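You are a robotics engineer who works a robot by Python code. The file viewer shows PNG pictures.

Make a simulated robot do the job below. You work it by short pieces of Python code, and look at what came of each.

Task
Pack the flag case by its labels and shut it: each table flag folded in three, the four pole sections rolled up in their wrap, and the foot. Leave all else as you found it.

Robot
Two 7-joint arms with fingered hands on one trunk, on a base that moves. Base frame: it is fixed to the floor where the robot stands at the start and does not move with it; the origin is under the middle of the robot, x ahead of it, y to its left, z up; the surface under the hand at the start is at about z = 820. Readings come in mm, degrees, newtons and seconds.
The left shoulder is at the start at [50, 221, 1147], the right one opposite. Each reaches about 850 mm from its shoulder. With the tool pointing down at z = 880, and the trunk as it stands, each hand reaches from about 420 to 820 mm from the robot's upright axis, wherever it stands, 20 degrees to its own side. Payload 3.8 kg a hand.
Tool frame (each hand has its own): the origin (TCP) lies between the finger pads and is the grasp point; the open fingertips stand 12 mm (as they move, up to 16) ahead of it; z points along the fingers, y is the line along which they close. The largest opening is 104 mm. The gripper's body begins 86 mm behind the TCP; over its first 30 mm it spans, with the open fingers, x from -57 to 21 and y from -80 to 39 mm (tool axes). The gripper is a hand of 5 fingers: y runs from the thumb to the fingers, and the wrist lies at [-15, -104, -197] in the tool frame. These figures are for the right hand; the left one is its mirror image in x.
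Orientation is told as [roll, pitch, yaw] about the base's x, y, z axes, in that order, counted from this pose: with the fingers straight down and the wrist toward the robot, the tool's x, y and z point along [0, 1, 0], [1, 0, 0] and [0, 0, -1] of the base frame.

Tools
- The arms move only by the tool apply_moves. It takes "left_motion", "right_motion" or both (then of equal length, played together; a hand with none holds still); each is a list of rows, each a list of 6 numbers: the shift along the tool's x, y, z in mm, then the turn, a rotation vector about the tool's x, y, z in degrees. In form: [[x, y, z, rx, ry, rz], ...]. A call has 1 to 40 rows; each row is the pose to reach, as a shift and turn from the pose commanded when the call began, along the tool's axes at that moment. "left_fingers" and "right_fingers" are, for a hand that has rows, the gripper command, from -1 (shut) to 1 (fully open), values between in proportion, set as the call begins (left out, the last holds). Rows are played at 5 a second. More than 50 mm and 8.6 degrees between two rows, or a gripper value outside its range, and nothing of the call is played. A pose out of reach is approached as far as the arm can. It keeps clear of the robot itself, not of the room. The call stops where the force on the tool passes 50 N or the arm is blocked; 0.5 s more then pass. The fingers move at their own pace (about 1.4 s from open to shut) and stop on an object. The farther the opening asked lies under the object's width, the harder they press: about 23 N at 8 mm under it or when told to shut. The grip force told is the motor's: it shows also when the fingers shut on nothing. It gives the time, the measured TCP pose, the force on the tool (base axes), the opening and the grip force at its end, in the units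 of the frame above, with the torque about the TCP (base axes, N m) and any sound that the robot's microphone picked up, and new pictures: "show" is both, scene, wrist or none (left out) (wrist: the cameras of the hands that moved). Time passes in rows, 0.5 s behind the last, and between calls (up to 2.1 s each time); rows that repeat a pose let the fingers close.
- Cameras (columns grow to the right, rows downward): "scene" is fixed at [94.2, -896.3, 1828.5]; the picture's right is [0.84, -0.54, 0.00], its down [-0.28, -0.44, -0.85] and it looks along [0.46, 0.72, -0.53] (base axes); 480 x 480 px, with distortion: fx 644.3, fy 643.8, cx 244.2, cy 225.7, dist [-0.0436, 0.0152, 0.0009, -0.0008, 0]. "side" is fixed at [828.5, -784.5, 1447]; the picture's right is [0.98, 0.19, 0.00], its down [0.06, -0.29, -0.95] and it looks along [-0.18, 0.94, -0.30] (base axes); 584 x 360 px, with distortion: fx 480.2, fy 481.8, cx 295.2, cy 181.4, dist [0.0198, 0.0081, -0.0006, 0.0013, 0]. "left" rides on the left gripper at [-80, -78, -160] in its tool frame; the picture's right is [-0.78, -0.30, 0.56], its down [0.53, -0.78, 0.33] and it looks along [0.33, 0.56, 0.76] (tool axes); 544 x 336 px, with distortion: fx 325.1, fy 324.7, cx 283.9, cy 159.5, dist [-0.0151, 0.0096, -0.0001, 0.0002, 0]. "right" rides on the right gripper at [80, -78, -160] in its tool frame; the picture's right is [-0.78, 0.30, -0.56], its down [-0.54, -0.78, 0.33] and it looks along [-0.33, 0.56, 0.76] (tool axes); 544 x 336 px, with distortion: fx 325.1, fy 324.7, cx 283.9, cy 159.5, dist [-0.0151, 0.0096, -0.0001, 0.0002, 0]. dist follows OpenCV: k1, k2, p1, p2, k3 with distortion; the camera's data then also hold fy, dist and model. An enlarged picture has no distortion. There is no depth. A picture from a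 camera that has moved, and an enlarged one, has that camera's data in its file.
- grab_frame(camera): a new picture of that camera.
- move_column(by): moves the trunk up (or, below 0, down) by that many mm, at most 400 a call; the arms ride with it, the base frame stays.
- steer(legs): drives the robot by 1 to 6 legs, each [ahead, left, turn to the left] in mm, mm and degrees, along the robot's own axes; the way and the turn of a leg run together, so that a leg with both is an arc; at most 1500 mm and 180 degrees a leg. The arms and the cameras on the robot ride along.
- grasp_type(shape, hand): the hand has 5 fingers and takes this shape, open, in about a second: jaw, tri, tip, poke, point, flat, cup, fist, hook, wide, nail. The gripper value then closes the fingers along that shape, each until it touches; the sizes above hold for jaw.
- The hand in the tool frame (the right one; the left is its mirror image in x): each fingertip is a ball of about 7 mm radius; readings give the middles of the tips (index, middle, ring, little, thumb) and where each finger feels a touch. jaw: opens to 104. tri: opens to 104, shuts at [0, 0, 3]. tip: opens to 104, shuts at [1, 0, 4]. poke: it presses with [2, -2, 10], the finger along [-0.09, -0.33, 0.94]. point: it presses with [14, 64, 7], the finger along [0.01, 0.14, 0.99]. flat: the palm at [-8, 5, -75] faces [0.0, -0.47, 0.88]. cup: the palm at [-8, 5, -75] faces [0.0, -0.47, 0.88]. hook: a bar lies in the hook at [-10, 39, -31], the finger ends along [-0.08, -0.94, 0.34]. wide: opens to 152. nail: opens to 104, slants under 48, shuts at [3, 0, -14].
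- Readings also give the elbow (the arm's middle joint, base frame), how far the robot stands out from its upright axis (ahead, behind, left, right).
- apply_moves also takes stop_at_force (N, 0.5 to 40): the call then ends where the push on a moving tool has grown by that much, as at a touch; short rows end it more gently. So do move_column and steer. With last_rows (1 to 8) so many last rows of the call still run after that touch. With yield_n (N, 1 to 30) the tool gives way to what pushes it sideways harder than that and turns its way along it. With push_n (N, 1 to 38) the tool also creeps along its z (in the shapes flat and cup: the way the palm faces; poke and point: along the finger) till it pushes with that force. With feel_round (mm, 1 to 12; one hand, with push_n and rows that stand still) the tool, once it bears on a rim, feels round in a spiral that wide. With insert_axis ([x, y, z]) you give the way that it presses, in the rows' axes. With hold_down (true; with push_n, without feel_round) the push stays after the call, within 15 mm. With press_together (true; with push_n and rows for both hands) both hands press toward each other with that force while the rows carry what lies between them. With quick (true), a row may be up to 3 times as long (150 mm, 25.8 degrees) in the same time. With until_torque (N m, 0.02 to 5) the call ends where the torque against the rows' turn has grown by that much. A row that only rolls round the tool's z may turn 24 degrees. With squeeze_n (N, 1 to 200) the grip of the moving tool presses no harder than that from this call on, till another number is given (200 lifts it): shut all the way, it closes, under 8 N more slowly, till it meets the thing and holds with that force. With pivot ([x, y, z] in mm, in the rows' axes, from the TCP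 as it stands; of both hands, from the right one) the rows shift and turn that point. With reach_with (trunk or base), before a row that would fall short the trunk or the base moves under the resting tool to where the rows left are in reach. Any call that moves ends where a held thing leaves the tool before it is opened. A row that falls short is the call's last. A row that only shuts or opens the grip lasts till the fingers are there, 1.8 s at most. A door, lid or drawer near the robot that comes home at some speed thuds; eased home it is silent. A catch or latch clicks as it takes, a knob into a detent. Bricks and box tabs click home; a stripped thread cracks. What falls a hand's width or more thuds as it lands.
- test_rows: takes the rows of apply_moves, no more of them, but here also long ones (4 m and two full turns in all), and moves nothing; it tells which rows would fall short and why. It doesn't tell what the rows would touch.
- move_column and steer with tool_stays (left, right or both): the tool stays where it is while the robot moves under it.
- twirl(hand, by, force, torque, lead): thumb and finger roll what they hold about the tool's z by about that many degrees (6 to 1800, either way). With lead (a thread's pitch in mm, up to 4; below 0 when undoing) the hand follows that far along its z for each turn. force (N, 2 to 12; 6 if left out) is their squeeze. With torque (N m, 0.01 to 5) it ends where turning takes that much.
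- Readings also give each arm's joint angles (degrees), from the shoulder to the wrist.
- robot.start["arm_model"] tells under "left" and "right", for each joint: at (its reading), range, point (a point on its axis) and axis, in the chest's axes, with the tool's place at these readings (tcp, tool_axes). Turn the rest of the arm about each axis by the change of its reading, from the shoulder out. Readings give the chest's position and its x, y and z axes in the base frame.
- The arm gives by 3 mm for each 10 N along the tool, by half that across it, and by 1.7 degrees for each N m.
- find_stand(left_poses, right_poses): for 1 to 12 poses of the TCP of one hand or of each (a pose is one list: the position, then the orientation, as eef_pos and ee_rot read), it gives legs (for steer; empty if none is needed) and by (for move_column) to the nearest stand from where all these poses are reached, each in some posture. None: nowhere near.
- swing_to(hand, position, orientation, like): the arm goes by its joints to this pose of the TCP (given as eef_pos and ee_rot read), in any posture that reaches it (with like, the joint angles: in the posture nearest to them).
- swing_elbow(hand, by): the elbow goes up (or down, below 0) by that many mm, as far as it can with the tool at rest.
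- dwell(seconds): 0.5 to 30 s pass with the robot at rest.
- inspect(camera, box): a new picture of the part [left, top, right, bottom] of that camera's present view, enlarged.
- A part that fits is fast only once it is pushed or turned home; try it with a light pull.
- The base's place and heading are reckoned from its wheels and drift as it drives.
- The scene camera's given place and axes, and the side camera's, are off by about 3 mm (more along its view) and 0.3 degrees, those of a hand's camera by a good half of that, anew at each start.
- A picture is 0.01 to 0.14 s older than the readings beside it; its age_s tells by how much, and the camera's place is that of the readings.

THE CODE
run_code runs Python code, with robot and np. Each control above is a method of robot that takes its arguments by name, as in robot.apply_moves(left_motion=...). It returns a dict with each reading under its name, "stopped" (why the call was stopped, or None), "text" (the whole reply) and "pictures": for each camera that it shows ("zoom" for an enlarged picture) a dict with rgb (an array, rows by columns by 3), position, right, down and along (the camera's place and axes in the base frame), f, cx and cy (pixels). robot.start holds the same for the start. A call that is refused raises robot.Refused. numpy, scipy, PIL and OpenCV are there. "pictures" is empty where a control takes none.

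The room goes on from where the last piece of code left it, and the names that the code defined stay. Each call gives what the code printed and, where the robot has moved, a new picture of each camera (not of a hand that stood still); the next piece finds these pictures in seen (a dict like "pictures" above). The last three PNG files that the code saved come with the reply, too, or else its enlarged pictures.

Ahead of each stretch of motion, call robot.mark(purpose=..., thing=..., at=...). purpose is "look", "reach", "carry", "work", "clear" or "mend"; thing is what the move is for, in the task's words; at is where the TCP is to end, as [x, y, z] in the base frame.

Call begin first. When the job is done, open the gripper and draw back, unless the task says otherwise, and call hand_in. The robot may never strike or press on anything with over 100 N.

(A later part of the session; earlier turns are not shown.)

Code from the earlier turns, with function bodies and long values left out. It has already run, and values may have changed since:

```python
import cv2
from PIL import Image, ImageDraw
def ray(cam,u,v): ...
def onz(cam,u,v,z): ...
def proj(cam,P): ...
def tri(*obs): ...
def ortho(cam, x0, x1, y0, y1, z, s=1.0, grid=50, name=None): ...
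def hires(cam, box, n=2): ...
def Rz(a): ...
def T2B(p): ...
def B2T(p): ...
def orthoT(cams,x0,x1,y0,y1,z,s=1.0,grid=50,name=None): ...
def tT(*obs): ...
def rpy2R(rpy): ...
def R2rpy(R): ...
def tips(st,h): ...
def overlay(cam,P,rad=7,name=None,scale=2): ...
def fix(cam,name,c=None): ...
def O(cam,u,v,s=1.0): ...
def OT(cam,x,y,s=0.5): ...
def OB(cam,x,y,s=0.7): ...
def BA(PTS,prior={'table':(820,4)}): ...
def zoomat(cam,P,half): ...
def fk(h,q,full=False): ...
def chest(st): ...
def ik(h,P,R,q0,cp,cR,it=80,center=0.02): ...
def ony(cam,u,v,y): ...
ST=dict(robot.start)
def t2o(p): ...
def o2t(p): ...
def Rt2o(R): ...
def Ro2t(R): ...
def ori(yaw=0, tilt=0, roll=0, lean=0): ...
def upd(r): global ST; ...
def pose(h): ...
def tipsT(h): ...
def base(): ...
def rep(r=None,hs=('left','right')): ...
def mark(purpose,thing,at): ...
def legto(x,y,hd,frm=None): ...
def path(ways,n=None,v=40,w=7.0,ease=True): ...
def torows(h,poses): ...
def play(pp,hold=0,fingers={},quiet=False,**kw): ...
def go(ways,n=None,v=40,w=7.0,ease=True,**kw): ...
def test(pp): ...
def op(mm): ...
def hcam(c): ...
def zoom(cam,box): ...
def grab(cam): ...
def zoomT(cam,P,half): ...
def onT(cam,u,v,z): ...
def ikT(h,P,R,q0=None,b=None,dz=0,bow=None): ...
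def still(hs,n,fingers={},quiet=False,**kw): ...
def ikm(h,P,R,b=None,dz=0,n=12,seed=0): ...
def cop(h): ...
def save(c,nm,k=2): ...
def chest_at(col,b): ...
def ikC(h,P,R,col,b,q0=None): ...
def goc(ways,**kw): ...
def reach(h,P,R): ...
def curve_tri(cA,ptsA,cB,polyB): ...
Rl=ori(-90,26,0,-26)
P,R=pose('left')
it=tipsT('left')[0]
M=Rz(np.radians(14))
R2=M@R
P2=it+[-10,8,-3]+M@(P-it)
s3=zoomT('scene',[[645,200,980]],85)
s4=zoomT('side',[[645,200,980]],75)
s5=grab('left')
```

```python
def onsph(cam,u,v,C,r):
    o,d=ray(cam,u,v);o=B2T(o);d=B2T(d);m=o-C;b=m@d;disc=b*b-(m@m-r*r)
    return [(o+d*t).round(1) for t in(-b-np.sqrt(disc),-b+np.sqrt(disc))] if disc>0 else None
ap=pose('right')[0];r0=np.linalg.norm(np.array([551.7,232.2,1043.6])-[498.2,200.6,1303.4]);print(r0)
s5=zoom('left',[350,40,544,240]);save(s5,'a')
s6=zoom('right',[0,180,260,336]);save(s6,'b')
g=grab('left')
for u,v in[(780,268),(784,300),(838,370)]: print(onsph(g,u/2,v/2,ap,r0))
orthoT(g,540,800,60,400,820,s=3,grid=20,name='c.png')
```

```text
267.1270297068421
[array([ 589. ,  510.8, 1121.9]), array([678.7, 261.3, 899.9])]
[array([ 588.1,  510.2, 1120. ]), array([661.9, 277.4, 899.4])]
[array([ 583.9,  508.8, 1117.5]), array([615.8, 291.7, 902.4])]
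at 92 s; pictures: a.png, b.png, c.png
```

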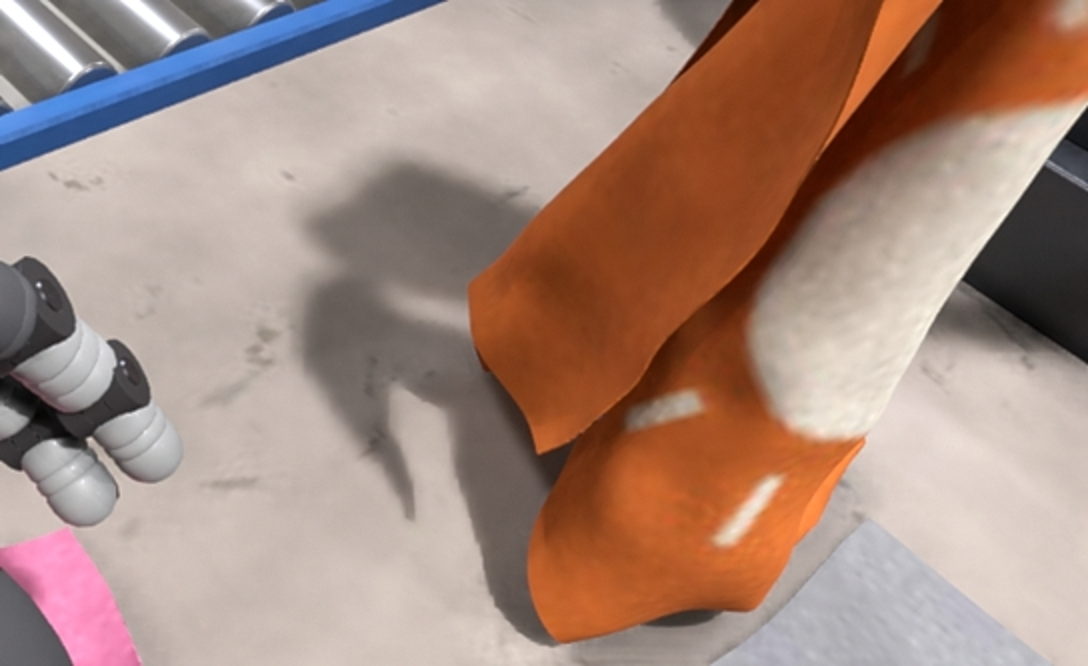

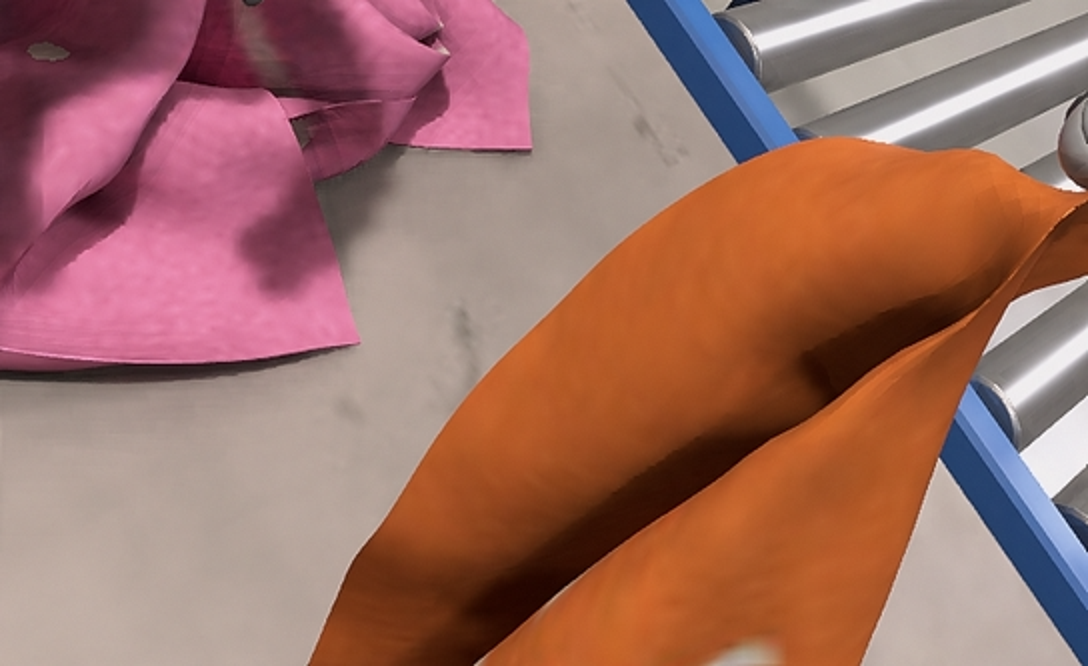

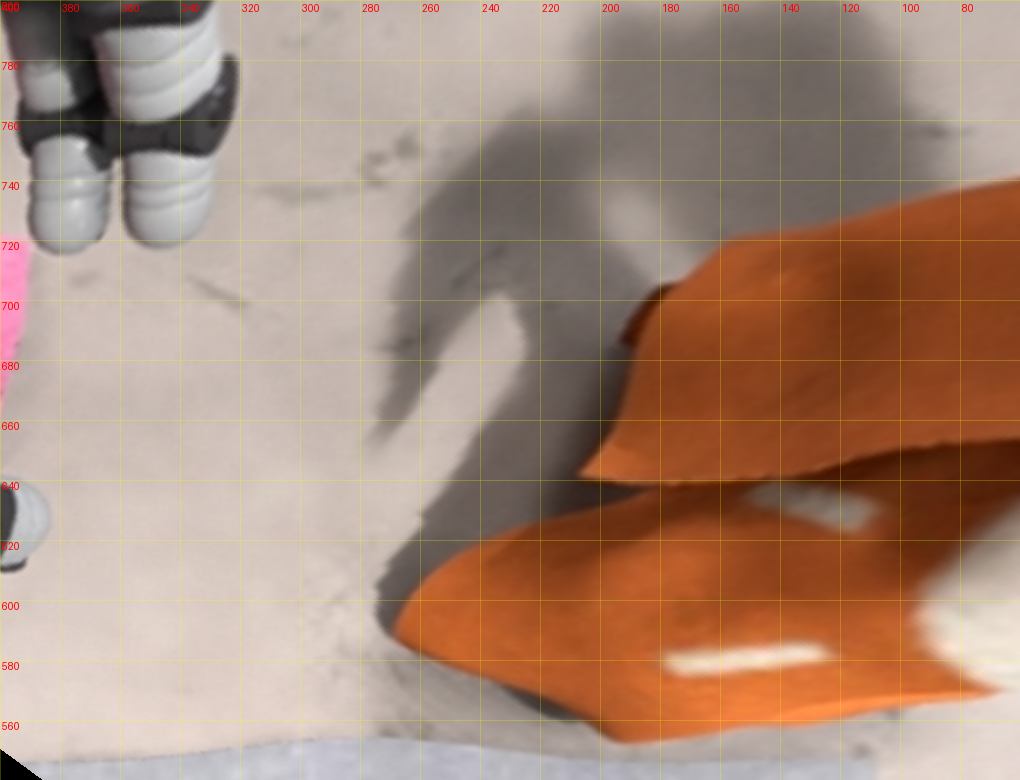

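```python
mark('reach','orange flag',[655,290,915])
goc({'right':[([646,255,1170],ori(-20,20))],'left':[([645,372,930],ori(8,0,-48))]},v=15,w=5,hold=4,fingers={'left':op(45)})
s3=zoomT('scene',[[650,290,930]],45);s4=zoomT('side',[[650,290,930]],40);s5=zoom('left',[240,40,544,300])
save(s3,'a');save(s4,'b');save(s5,'c')
```

```text
| left_mean force: [0.03, -0.1, 0.05]
  | right_mean force: [-0.04, 0.18, -0.1]
  | left joints allow a turn about the tool's z of: [110.0, -130.0]
  | right joints allow a turn about the tool's z of: [20.0, -60.0]
right P [ 644.6  255.8 1171.4] rpy [ -0.1 -19.8 -19.8] F [0.1, -0.7, -0.6] w 0.1 g 23.6 q [136, -8, -87, 49, -121, 94, -109]
left P [646.8 371.6 928. ] rpy [-47.9   0.1   8.1] F [0.1, 0.1, 0.4] w 43.4 g 0.1 q [93, 64, -77, 97, 93, -36, 53]
base [ -2.5 185.8   0.1] chest [  38.2  184.  1066.8] bow 14.5 t 95.8
at 96 s; pictures: scene, right, left, side, a.png, b.png, c.png
```

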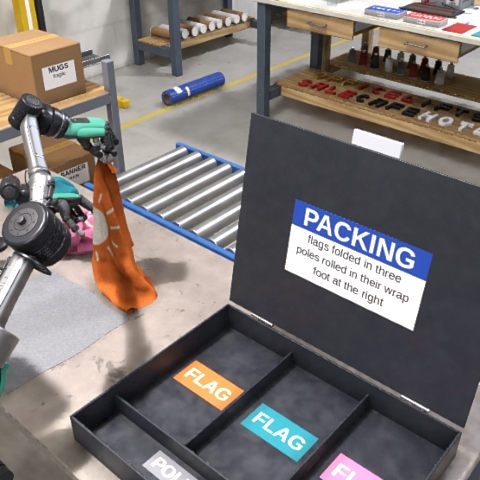

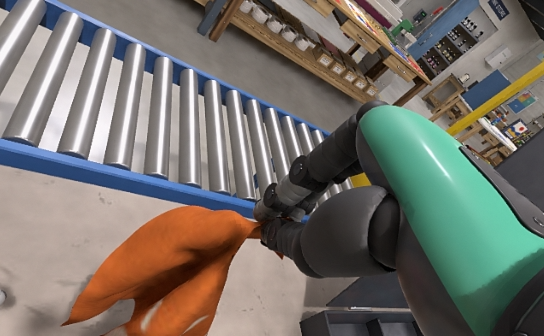

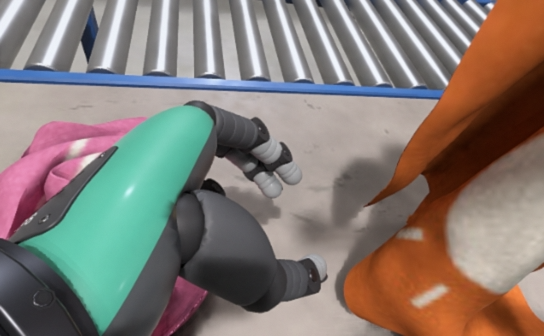

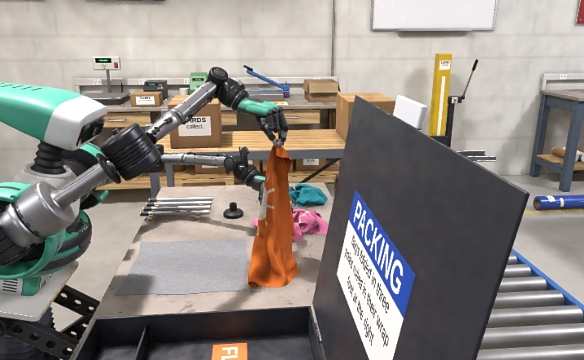

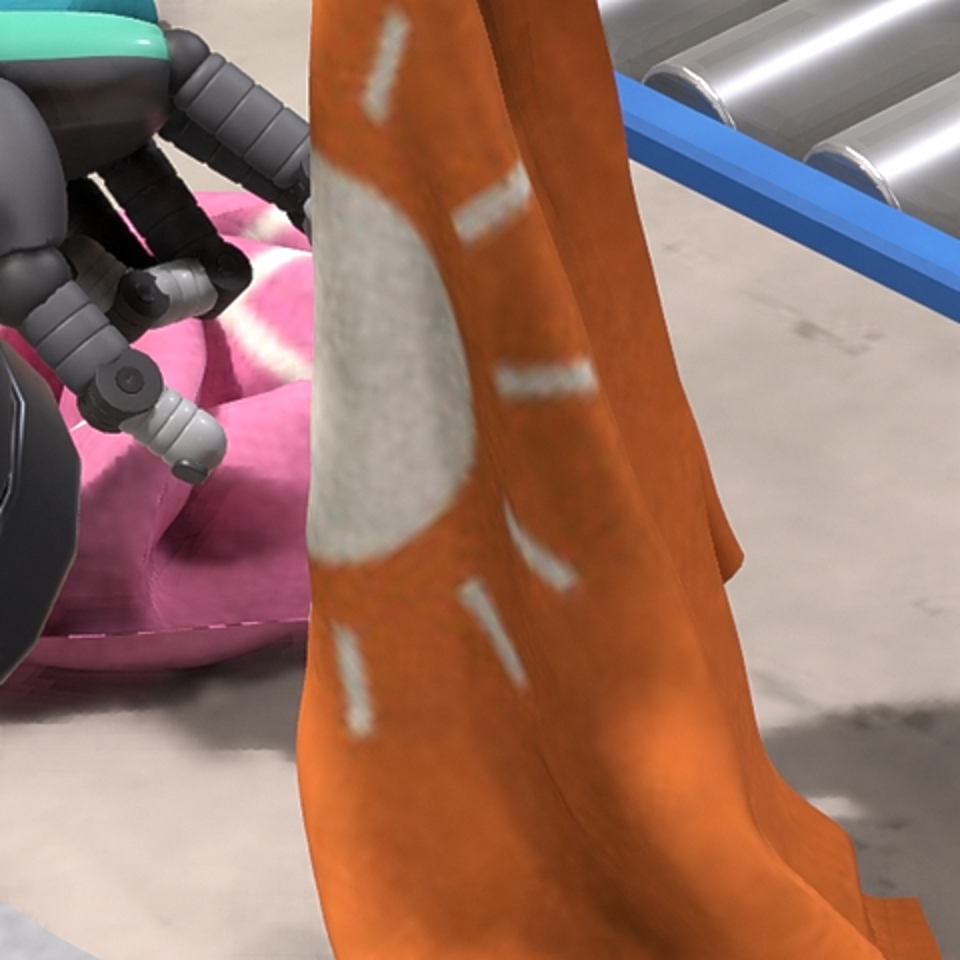

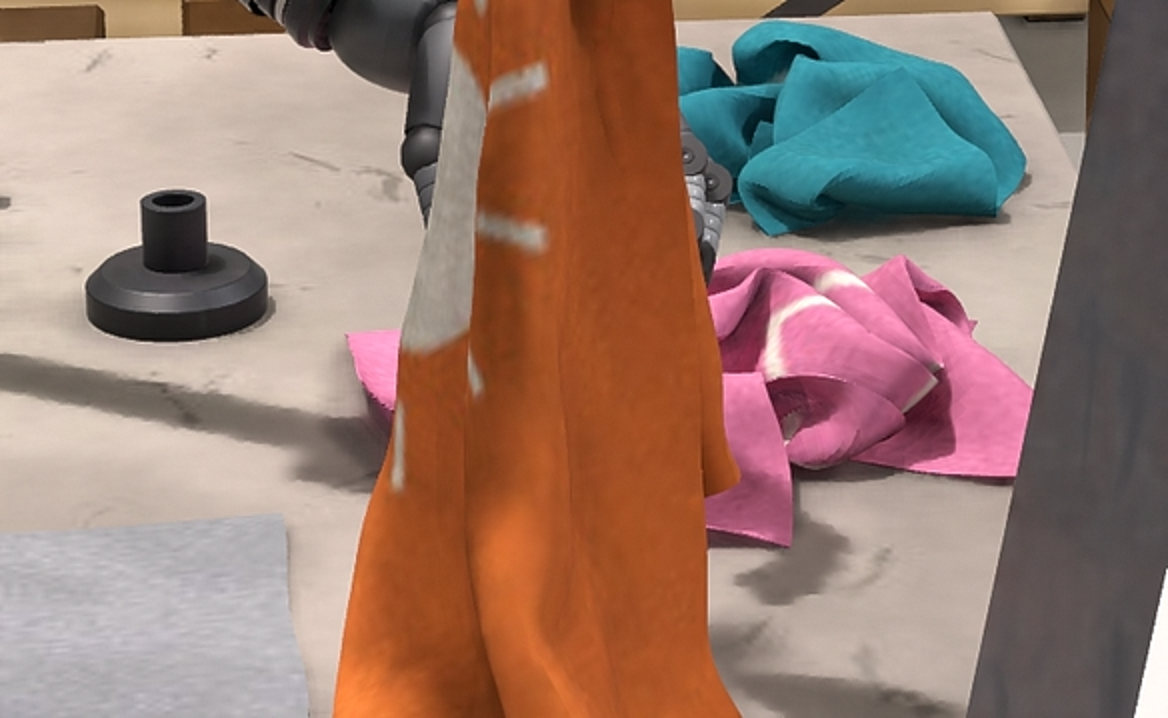

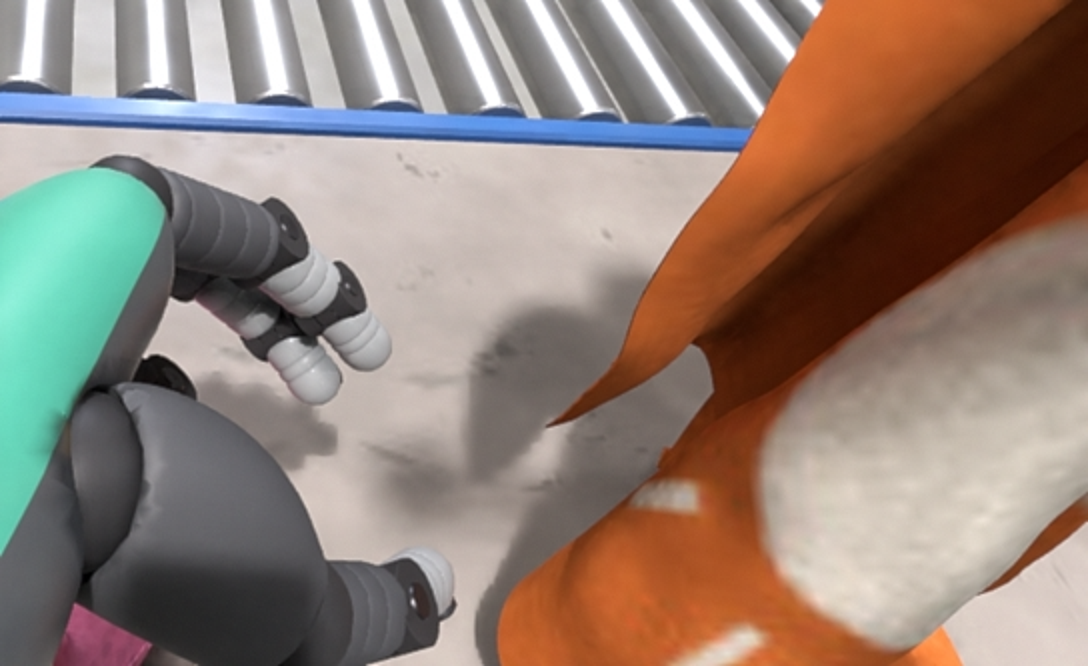

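```python
s5=zoom('left',[240,100,480,280]);s6=zoom('right',[0,200,220,336]);save(s5,'a');save(s6,'b')
```

```text
at 96 s; pictures: a.png, b.png
```

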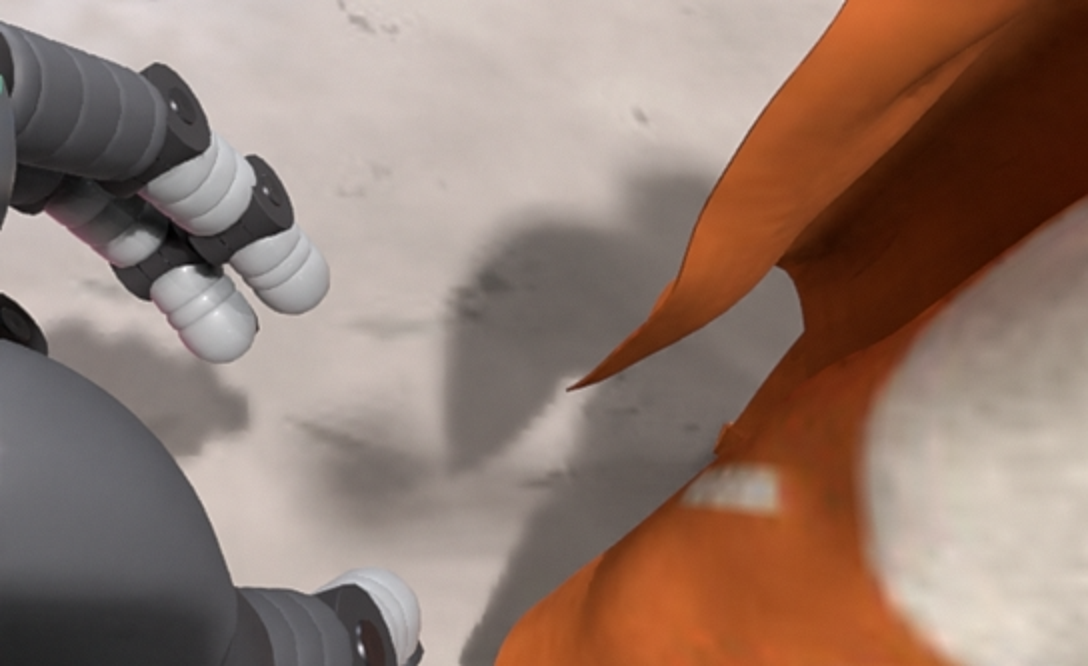

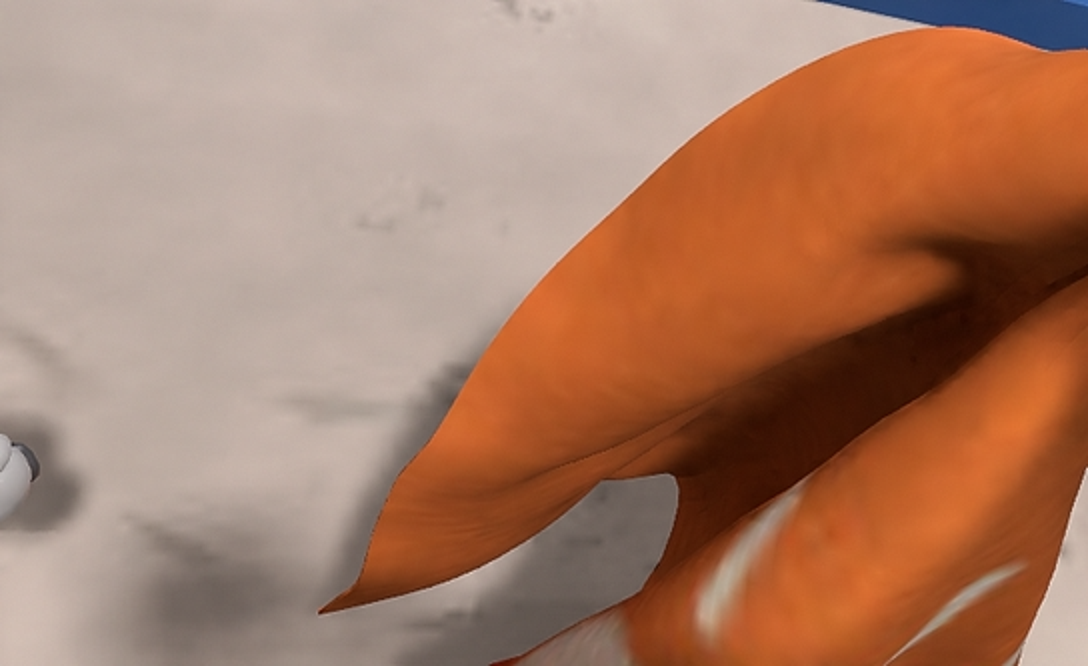

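```python
print('O2',tT((s5,567/2,390/2),(s6,318/2,612/2)))
print('short',curve_tri(s6,[(360,580),(385,500),(430,442),(500,330)],s5,[(567,390),(640,325),(680,275),(700,215),(760,115),(845,0)]))
print('long',curve_tri(s6,[(400,592),(480,563),(560,515),(600,481),(668,475)],s5,[(567,390),(620,370),(700,328),(750,295),(778,265)]))
```

```text
O2 (array([659.9, 309.5, 915.3]), [0.6, 0.6])
short [(array([662., 305., 926.]), 0.0), (array([658., 314., 982.]), 0.0), (array([ 660.,  314., 1003.]), 0.0), (array([ 675.,  305., 1005.]), 4.6)]
long [(array([657., 300., 936.]), 0.0), (array([660., 289., 943.]), 0.1), (array([690., 259., 880.]), 0.0), (array([723., 230., 811.]), 0.0), (array([699., 236., 884.]), 0.2)]
at 96 s; pictures: none, as the robot has not moved
```

```python
Rl=ori(12,0,-50)
goc({'left':[([659,340,935],Rl),([664,294,929],Rl)]},v=16,hold=1,fingers={'left':op(34)})
s5=zoom('left',[200,100,440,300]);s6=zoom('right',[0,200,220,336]);save(s5,'a');save(s6,'b')
```

```text
| left joints allow a turn about the tool's z of: [20.0, -120.0]
left P [662.  294.7 930.4] rpy [-49.9   0.   12.1] F [0.3, -0.2, 0.4] w 33.5 g 0.0 q [96, 55, -81, 98, 72, -35, 79]
base [ -2.5 185.8   0.1] chest [  38.3  184.7 1066.1] bow 14.5 t 98.6
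at 99 s; pictures: scene, left, side, a.png, b.png
```

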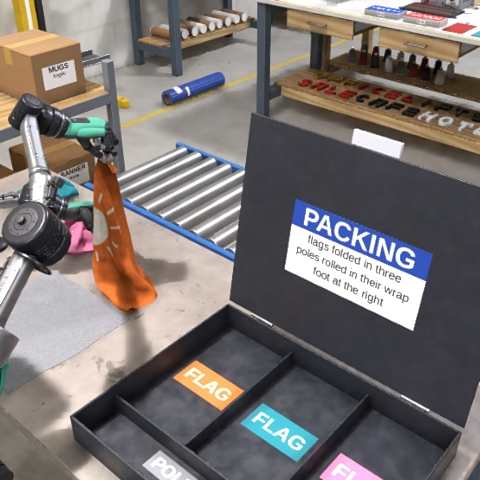

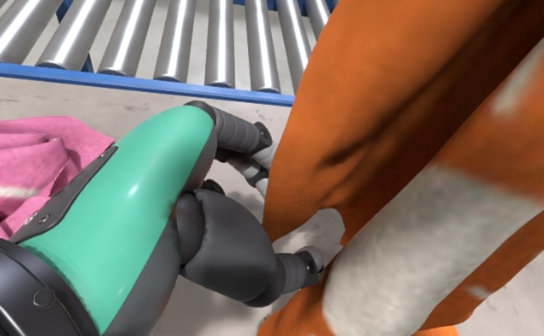

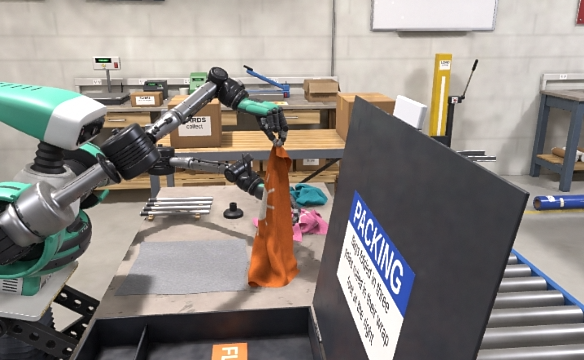

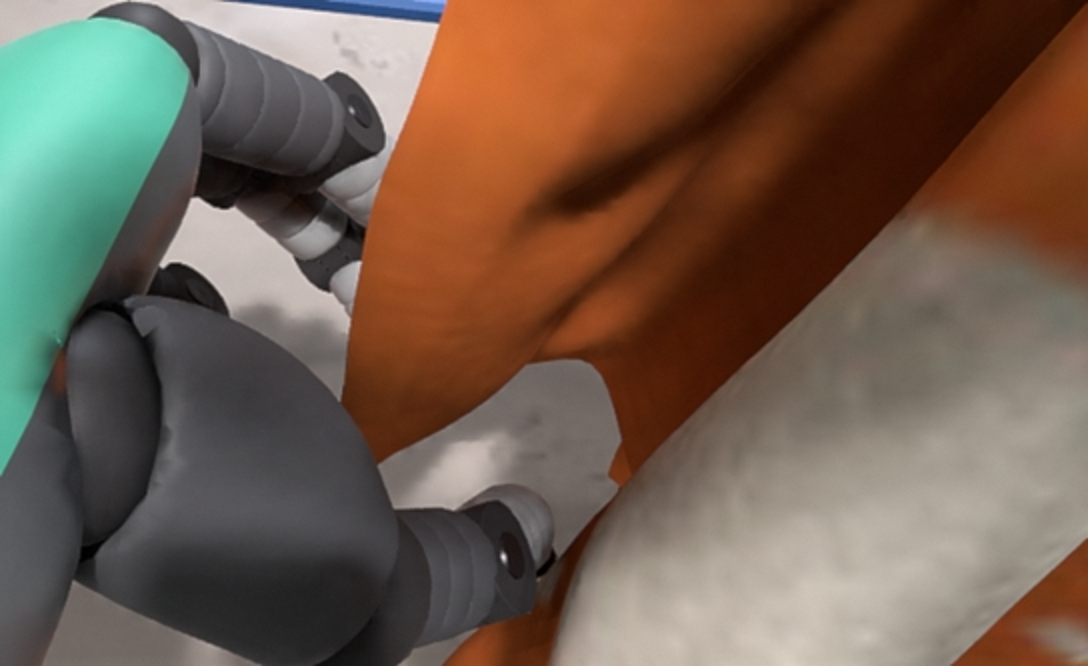

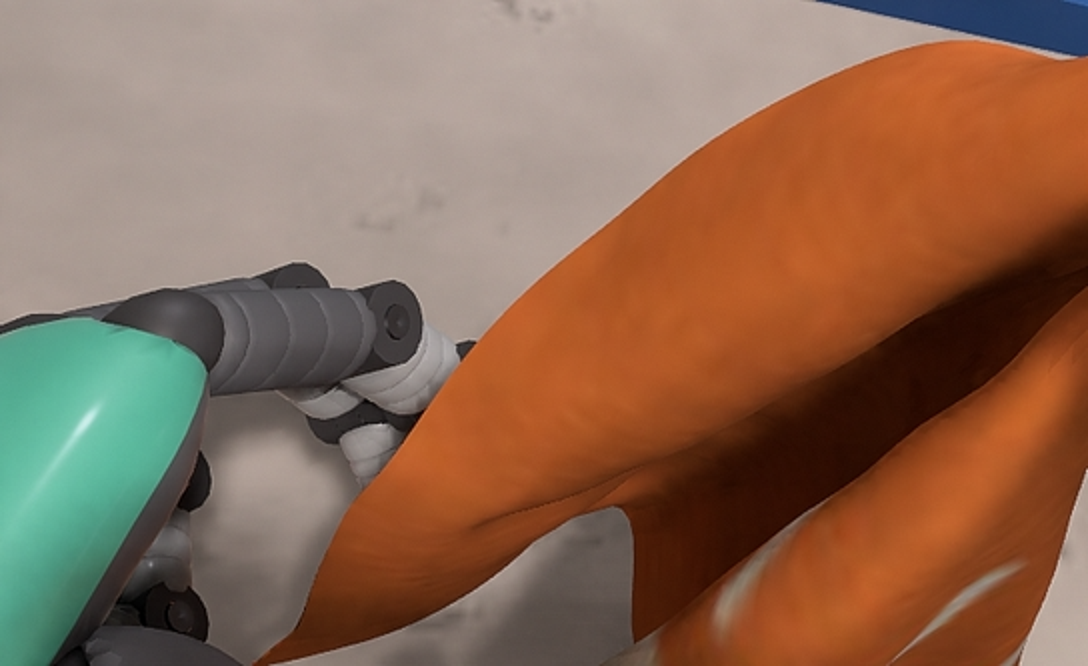

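```python
still(['left'],4,fingers={'left':-1});print(ST['left_fingertips'])
s5=zoom('left',[200,100,440,300]);save(s5,'a',1)
mark('carry','orange flag',[630,350,1300])
goc({'left':[([660,305,960],ori(10,2,-45)),([648,350,1080],ori(5,10,-22)),([635,372,1210],ori(0,20,0)),([630,360,1300],ori(0,28,15))],
     'right':[([644,250,1178],ori(-18,20)),([640,205,1215],ori(-12,22)),([633,160,1255],ori(-5,25)),([630,128,1280],ori(0,28))]},v=30,w=6,hold=3)
s3=zoomT('scene',[[630,240,1080]],120);s4=zoomT('side',[[630,240,1080]],110)
save(s3,'b');save(s4,'c')
```

```text
| left_mean force: [-0.06, 0.02, -0.25]
  | right_mean force: [-0.22, -0.06, -0.15]
  | left joints allow a turn about the tool's z of: [20.0, -120.0]
left P [662.  295.  930.5] rpy [-49.9   0.   12.1] F [-0.4, 0.3, -0.4] w 0.3 g 22.9 q [96, 55, -81, 98, 72, -35, 79]
base [ -2.5 185.8   0.1] chest [  38.3  184.7 1066.1] bow 14.5 t 101.9
[[-10.4, 0.0, 4.4], [9.4, 3.6, 4.7], [24.5, -7.3, -59.8], [36.1, -7.8, -66.1], [0.2, -5.0, 4.0]]
  | left_mean force: [-0.29, -0.28, -0.06]
  | right_mean force: [0.17, 0.15, -0.24]
  | left joints allow a turn about the tool's z of: [70.0, -80.0]
  | right joints allow a turn about the tool's z of: [70.0, -30.0]
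left P [ 631.2  360.7 1299.5] rpy [ 15.  -28.1   0.1] F [0.4, -0.4, 0.6] w 0.3 g 22.6 q [144, 31, -82, 76, 61, -87, 37]
right P [ 631.6  127.2 1278.4] rpy [  0.2 -28.   -0.3] F [0.4, -0.1, -0.5] w 0.1 g 23.1 q [140, 23, -78, 76, -117, 83, -128]
base [ -2.5 185.8   0.1] chest [  38.1  184.5 1066.3] bow 14.4 t 105.9
at 106 s; pictures: scene, right, left, side, a.png, b.png, c.png
```

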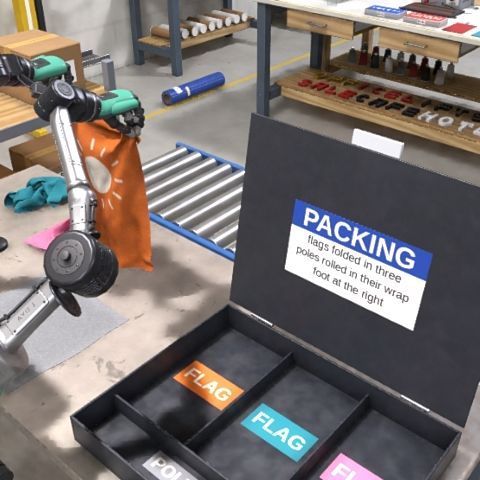

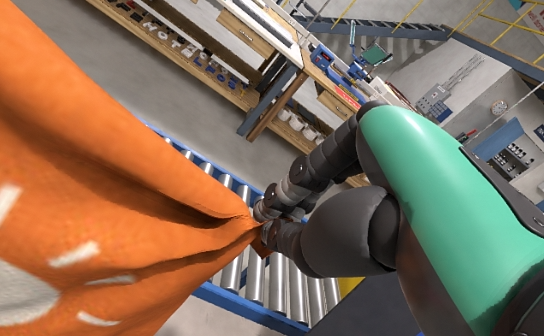

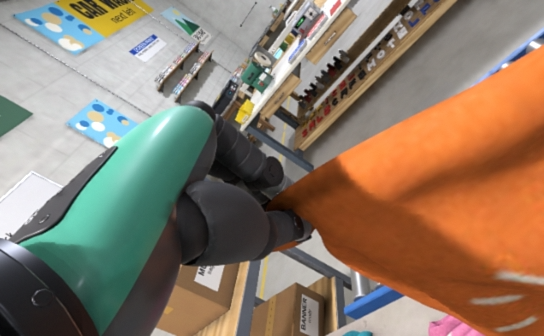

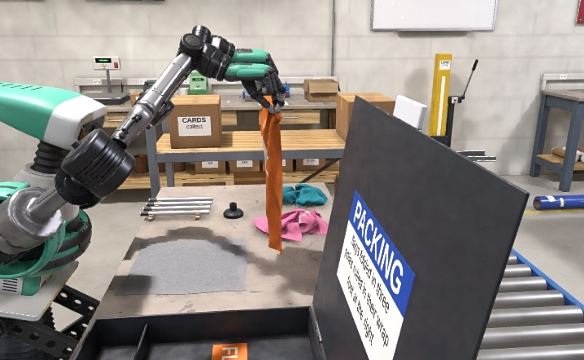

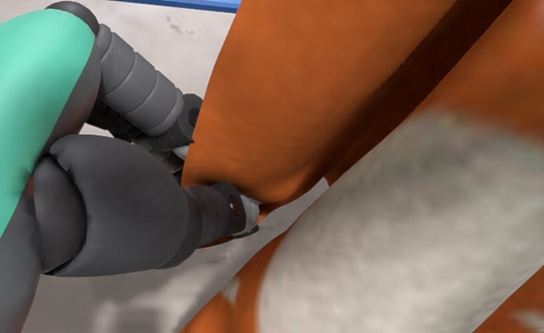

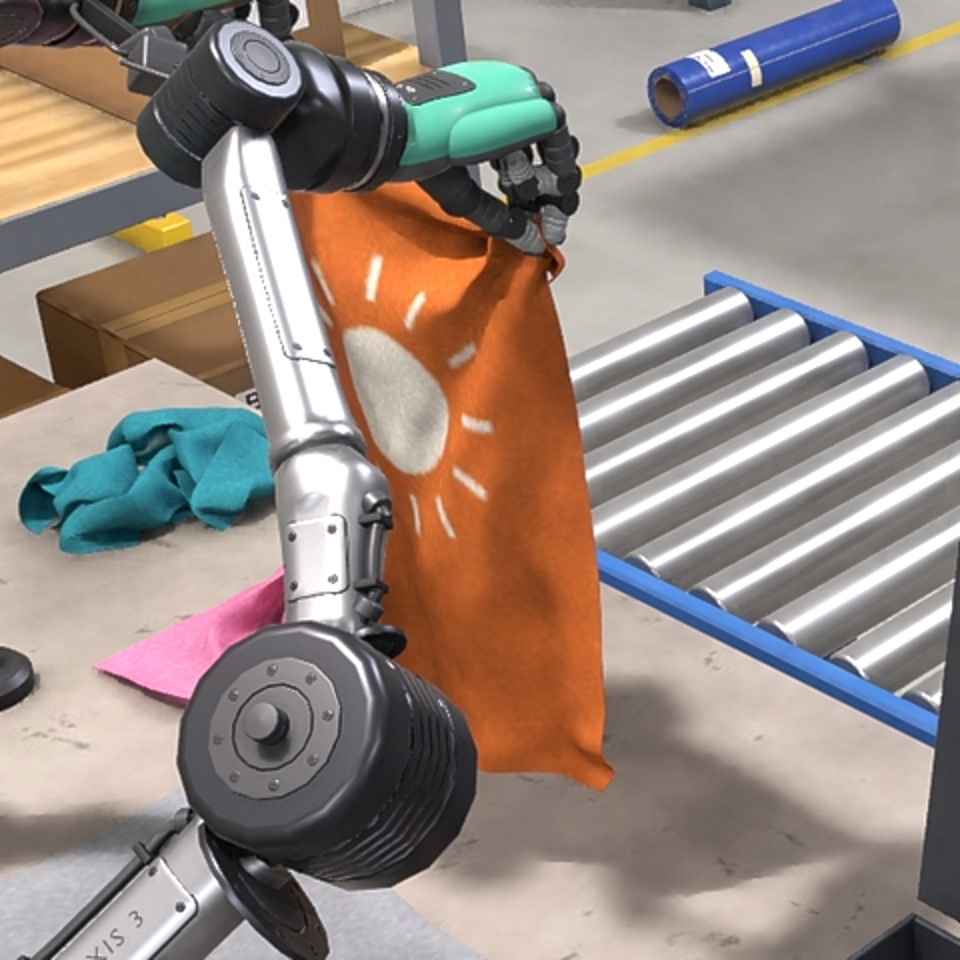

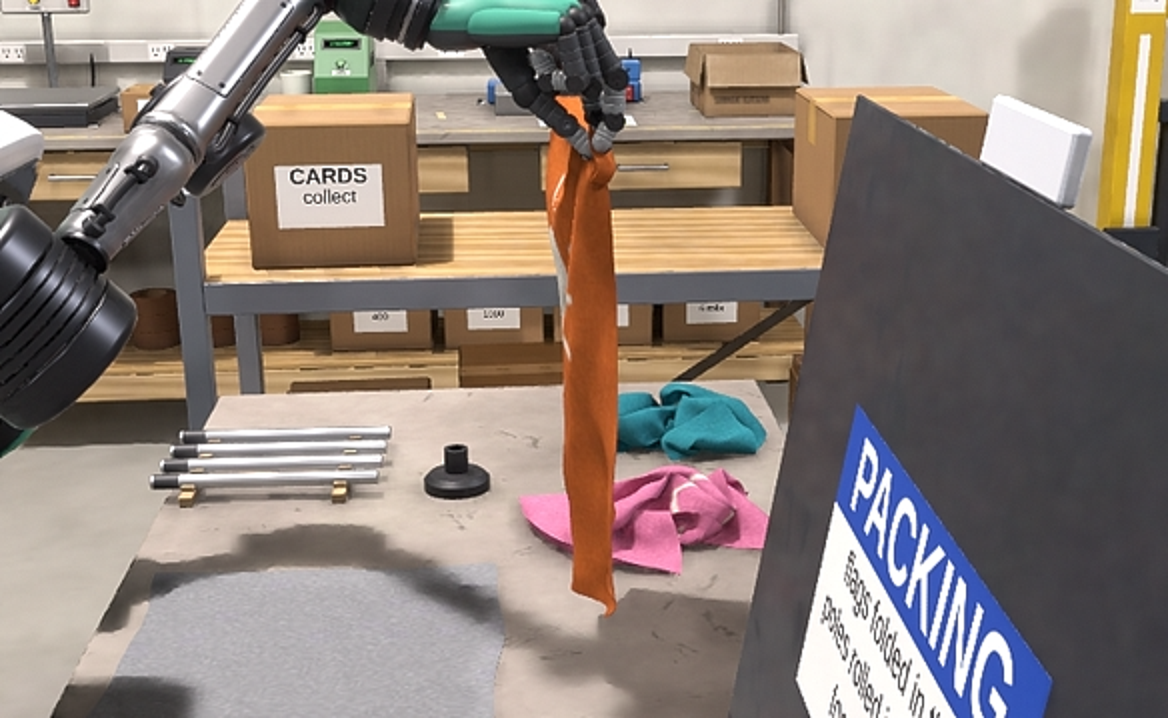

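```python
def planeT(cams,O,U,V,nu,nv,s=1.5,grid=50,name=None,lab=(0,1)):
    # picture of the plane O+u*U+v*V (T frame); u to the right, v downward
    if isinstance(cams,dict): cams=[cams]
    W=int(nu*s);H=int(nv*s);uu,vv=np.meshgrid((np.arange(W)+.5)/s,(np.arange(H)+.5)/s)
    O,U,V=map(lambda a:np.array(a,float),(O,U,V))
    P=T2B(O+uu.reshape(-1,1)*U+vv.reshape(-1,1)*V);im=np.zeros((H,W,3),np.uint8)
    for cam in cams:
        uv=proj(cam,P).astype(np.float32);h,w=cam['rgb'].shape[:2]
        ok=((uv[:,0]>=1)&(uv[:,0]<w-2)&(uv[:,1]>=1)&(uv[:,1]<h-2)&((P-cam['position'])@cam['along']>0)).reshape(H,W)
        r=cv2.remap(cam['rgb'],uv[:,0].reshape(H,W),uv[:,1].reshape(H,W),cv2.INTER_CUBIC);im[ok]=r[ok]
    I=Image.fromarray(im);D=ImageDraw.Draw(I,'RGBA')
    for u in range(0,int(nu)+1,grid): D.line([(u*s,0),(u*s,H)],fill=(255,255,0,70));D.text((u*s+2,2),str(int((O+u*U)[lab[0]])),fill=(255,0,0,255))
    for v in range(0,int(nv)+1,grid): D.line([(0,v*s),(W,v*s)],fill=(255,255,0,70));D.text((2,v*s+2),str(int((O+v*V)[lab[1]])),fill=(255,0,0,255))
    if name:I.save(name)
s3=zoomT('scene',[[630,240,1080]],120);s4=zoomT('side',[[630,240,1080]],110)
planeT(s3,[630,450,1350],[0,-1,0],[0,0,-1],450,550,name='a.png',lab=(1,2))
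print('corner',tT((s3,607/2,791/2),(s4,609/2,615/2)))
for b in([-60,120,-30],[-60,60,-30],[-80,150,-40],[-60,0,-20]):
  for col in(0,-80):
    print(b,col)
    for z,y,t in((1300,-240,35),(1110,-115,25),(980,-245,20),(895,-115,15)):
        print('  ',z,'L',ikC('left',[640,y,z+20],ori(-80,t,0,25),col,b)[:3],'R',ikC('right',[400,y,z],ori(-75,t,0,5),col,b)[:4])
```

```text
corner (array([637.5, 117.3, 910.2]), [2.4, 2.4])
[-60, 120, -30] 0
   1300 L ([120, -4, -47, 2, 99, -52, -71], 23.9, 0.9) R ([149, 8, -112, 79, -112, 104, -82], 0.0, 0.0, array([  36., -206., 1367.]))
   1110 L ([94, 42, -66, 74, 93, -42, -39], 0.0, 0.0) R ([141, -6, -115, 88, -97, 104, -53], 0.0, 0.0, array([  93., -157., 1334.]))
   980 L ([89, 15, -72, 46, 86, -31, -42], 0.0, 0.0) R ([123, 13, -121, 97, -118, 95, -50], 0.0, 0.0, array([  87., -269., 1255.]))
   895 L ([84, 40, -82, 73, 83, -25, -32], 0.0, 0.0) R ([114, -5, -120, 89, -112, 97, -38], 0.0, 0.0, array([ 145., -193., 1210.]))
[-60, 120, -30] -80
   1300 L ([133, -1, -53, 9, 99, -56, -60], 37.6, 0.7) R ([159, 6, -104, 68, -114, 109, -95], 0.0, 0.0, array([  52., -203., 1292.]))
   1110 L ([107, 41, -60, 76, 90, -52, -33], 0.0, 0.0) R ([156, -3, -108, 87, -93, 110, -61], 0.0, 0.0, array([  88., -169., 1276.]))
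   980 L ([102, 22, -71, 60, 79, -40, -28], 0.0, 0.0) R ([140, 17, -116, 103, -110, 100, -55], 0.0, 0.0, array([  81., -285., 1213.]))
   895 L ([95, 47, -77, 86, 77, -36, -22], 0.0, 0.0) R ([135, -3, -116, 98, -100, 99, -39], 0.0, 0.0, array([ 145., -205., 1192.]))
[-60, 60, -30] 0
   1300 L ([111, 15, -49, 35, 93, -54, -54], 0.0, 0.0) R ([151, 0, -111, 76, -106, 107, -79], 0.0, 0.0, array([  46., -226., 1375.]))
   1110 L ([91, 52, -64, 81, 98, -43, -42], 0.0, 0.0) R ([142, -15, -112, 82, -93, 107, -52], 0.0, 0.0, array([ 105., -172., 1328.]))
   980 L ([88, 30, -76, 63, 86, -31, -36], 0.0, 0.0) R ([125, 4, -121, 96, -111, 97, -45], 0.0, 0.0, array([ 109., -287., 1267.]))
   895 L ([82, 51, -81, 81, 87, -25, -37], 0.0, 0.0) R ([112, -14, -118, 84, -109, 100, -37], 0.0, 0.0, array([ 159., -209., 1201.]))
[-60, 60, -30] -80
   1300 L ([133, 6, -43, 14, 90, -62, -59], 4.3, 0.2) R ([162, -2, -103, 65, -110, 112, -93], 0.0, 0.0, array([  62., -223., 1297.]))
   1110 L ([105, 51, -59, 82, 96, -54, -35], 0.0, 0.0) R ([157, -13, -105, 79, -89, 112, -60], 0.0, 0.0, array([ 100., -182., 1272.]))
   980 L ([101, 34, -71, 73, 80, -40, -25], 0.0, 0.0) R ([143, 8, -115, 101, -102, 101, -50], 0.0, 0.0, array([ 101., -302., 1229.]))
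   895 L ([94, 57, -76, 93, 83, -36, -27], 0.0, 0.0) R ([135, -13, -113, 92, -95, 102, -37], 0.0, 0.0, array([ 160., -219., 1188.]))
[-80, 150, -40] 0
   1300 L ([121, 5, -49, 2, 96, -52, -71], 16.9, 0.7) R ([142, -5, -107, 61, -116, 96, -89], 0.0, 0.0, array([  16., -151., 1340.]))
   1110 L ([94, 53, -67, 76, 93, -40, -37], 0.0, 0.0) R ([134, -14, -110, 75, -106, 100, -63], 0.0, 0.0, array([  57., -124., 1301.]))
   980 L ([89, 27, -73, 49, 85, -30, -39], 0.0, 0.0) R ([117, 2, -116, 80, -122, 89, -61], 0.0, 0.0, array([  46., -220., 1228.]))
   895 L ([83, 51, -82, 75, 82, -24, -29], 0.0, 0.0) R ([107, -14, -115, 75, -120, 94, -51], 0.0, 0.0, array([  90., -158., 1177.]))
[-80, 150, -40] -80
   1300 L ([134, 8, -56, 8, 97, -57, -60], 32.9, 1.0) R ([153, -9, -100, 48, -117, 99, -102], 0.0, 0.0, array([  36., -140., 1266.]))
   1110 L ([107, 52, -61, 77, 91, -52, -32], 0.0, 0.0) R ([150, -13, -103, 73, -101, 105, -70], 0.0, 0.0, array([  55., -132., 1249.]))
   980 L ([102, 33, -71, 62, 78, -40, -26], 0.0, 0.0) R ([134, 5, -112, 86, -114, 94, -65], 0.0, 0.0, array([  44., -237., 1192.]))
   895 L ([95, 58, -76, 87, 78, -35, -21], 0.0, 0.0) R ([129, -12, -112, 84, -108, 97, -51], 0.0, 0.0, array([  96., -175., 1161.]))
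[-60, 0, -20] 0
   1300 L ([114, 4, -43, 22, 96, -59, -65], 0.0, 0.0) R ([157, 1, -116, 81, -98, 113, -73], 0.0, 0.0, array([  72., -262., 1391.]))
   1110 L ([88, 41, -57, 75, 101, -48, -52], 0.0, 0.0) R ([144, -15, -115, 82, -85, 111, -46], 0.0, 0.0, array([ 136., -196., 1336.]))
   980 L ([86, 22, -70, 60, 91, -35, -48], 0.0, 0.0) R ([130, 5, -124, 102, -102, 100, -36], 0.0, 0.0, array([ 155., -316., 1287.]))
   895 L ([78, 42, -73, 76, 95, -31, -52], 0.0, 0.0) R ([114, -14, -120, 85, -100, 103, -29], 0.0, 0.0, array([ 200., -229., 1211.]))
[-60, 0, -20] -80
   1300 L ([129, 5, -46, 23, 98, -63, -58], 20.3, 0.5) R ([170, -1, -114, 69, -98, 115, -87], 3.8, 0.6, array([  77., -252., 1317.]))
   1110 L ([103, 41, -54, 77, 98, -57, -43], 0.0, 0.0) R ([161, -13, -110, 79, -80, 115, -55], 0.4, 0.1, array([ 126., -203., 1283.]))
   980 L ([100, 26, -69, 70, 86, -42, -35], 0.0, 0.0) R ([148, 9, -118, 106, -94, 105, -41], 0.0, 0.0, array([ 145., -332., 1247.]))
   895 L ([92, 49, -73, 88, 90, -38, -39], 0.0, 0.0) R ([137, -12, -115, 93, -87, 104, -30], 0.0, 0.0, array([ 200., -237., 1197.]))
at 107 s; pictures: a.png
```

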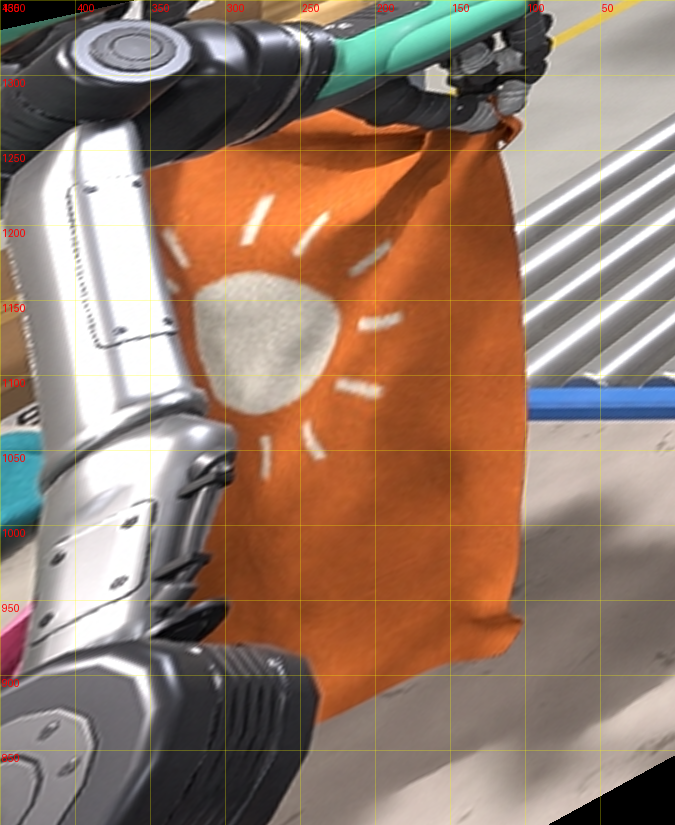

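```python
mark('carry','orange flag',[640,-215,1305])
rep(upd(robot.move_column(by=60)),[])
rep(upd(robot.steer(legs=[legto(-70,35,-35)])))
goc({'left':[([640,-215,1305],ori(-72,32,18))],'right':[([403,-215,1287],ori(-68,32,0))]},v=22,w=5,hold=4)
s3=zoomT('scene',[[520,-215,1060]],150);s4=zoomT('side',[[520,-215,1080]],170)
save(s3,'b');save(s4,'c')
```

```text
base [ -2.5 185.8   0.1] chest [  15.3  185.2 1132.2] bow 9.5 t 108.4
left P [ 549.8 -187.5 1358.3] rpy [ 14.9 -27.9 -35. ] F [-1.2, 0.2, 0.3] w 0.3 g 22.7 q [116, 20, -46, 71, 30, -98, 22]
right P [ 414.8 -378.4 1337.8] rpy [  0.1 -28.  -35.4] F [0.4, -0.4, -0.3] w 0.1 g 22.5 q [134, 22, -80, 72, -116, 80, -130]
base [-72.7  33.5 -34.9] chest [ -56.8   23.6 1132.6] bow 9.5 t 111.2
  | left_mean force: [-0.09, 0.05, -0.19]
  | right_mean force: [0.0, -0.06, -0.17]
  | left joints allow a turn about the tool's z of: [30.0, -100.0]
  | right joints allow a turn about the tool's z of: [20.0, -80.0]
left P [ 641.5 -216.  1305.6] rpy [ 18.1 -32.1 -72. ] F [-0.1, -0.1, -0.5] w 0.3 g 23.1 q [104, 25, -33, 59, 57, -69, -18]
right P [ 402.3 -215.  1288.3] rpy [  0.2 -31.8 -68.3] F [-0.1, 0.6, 0.0] w 0.1 g 22.8 q [143, -9, -92, 63, -119, 112, -93]
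base [-72.7  33.7 -34.9] chest [ -57.6   22.6 1132.7] bow 9.4 t 114.8
at 115 s; pictures: scene, right, left, side, b.png, c.png
```

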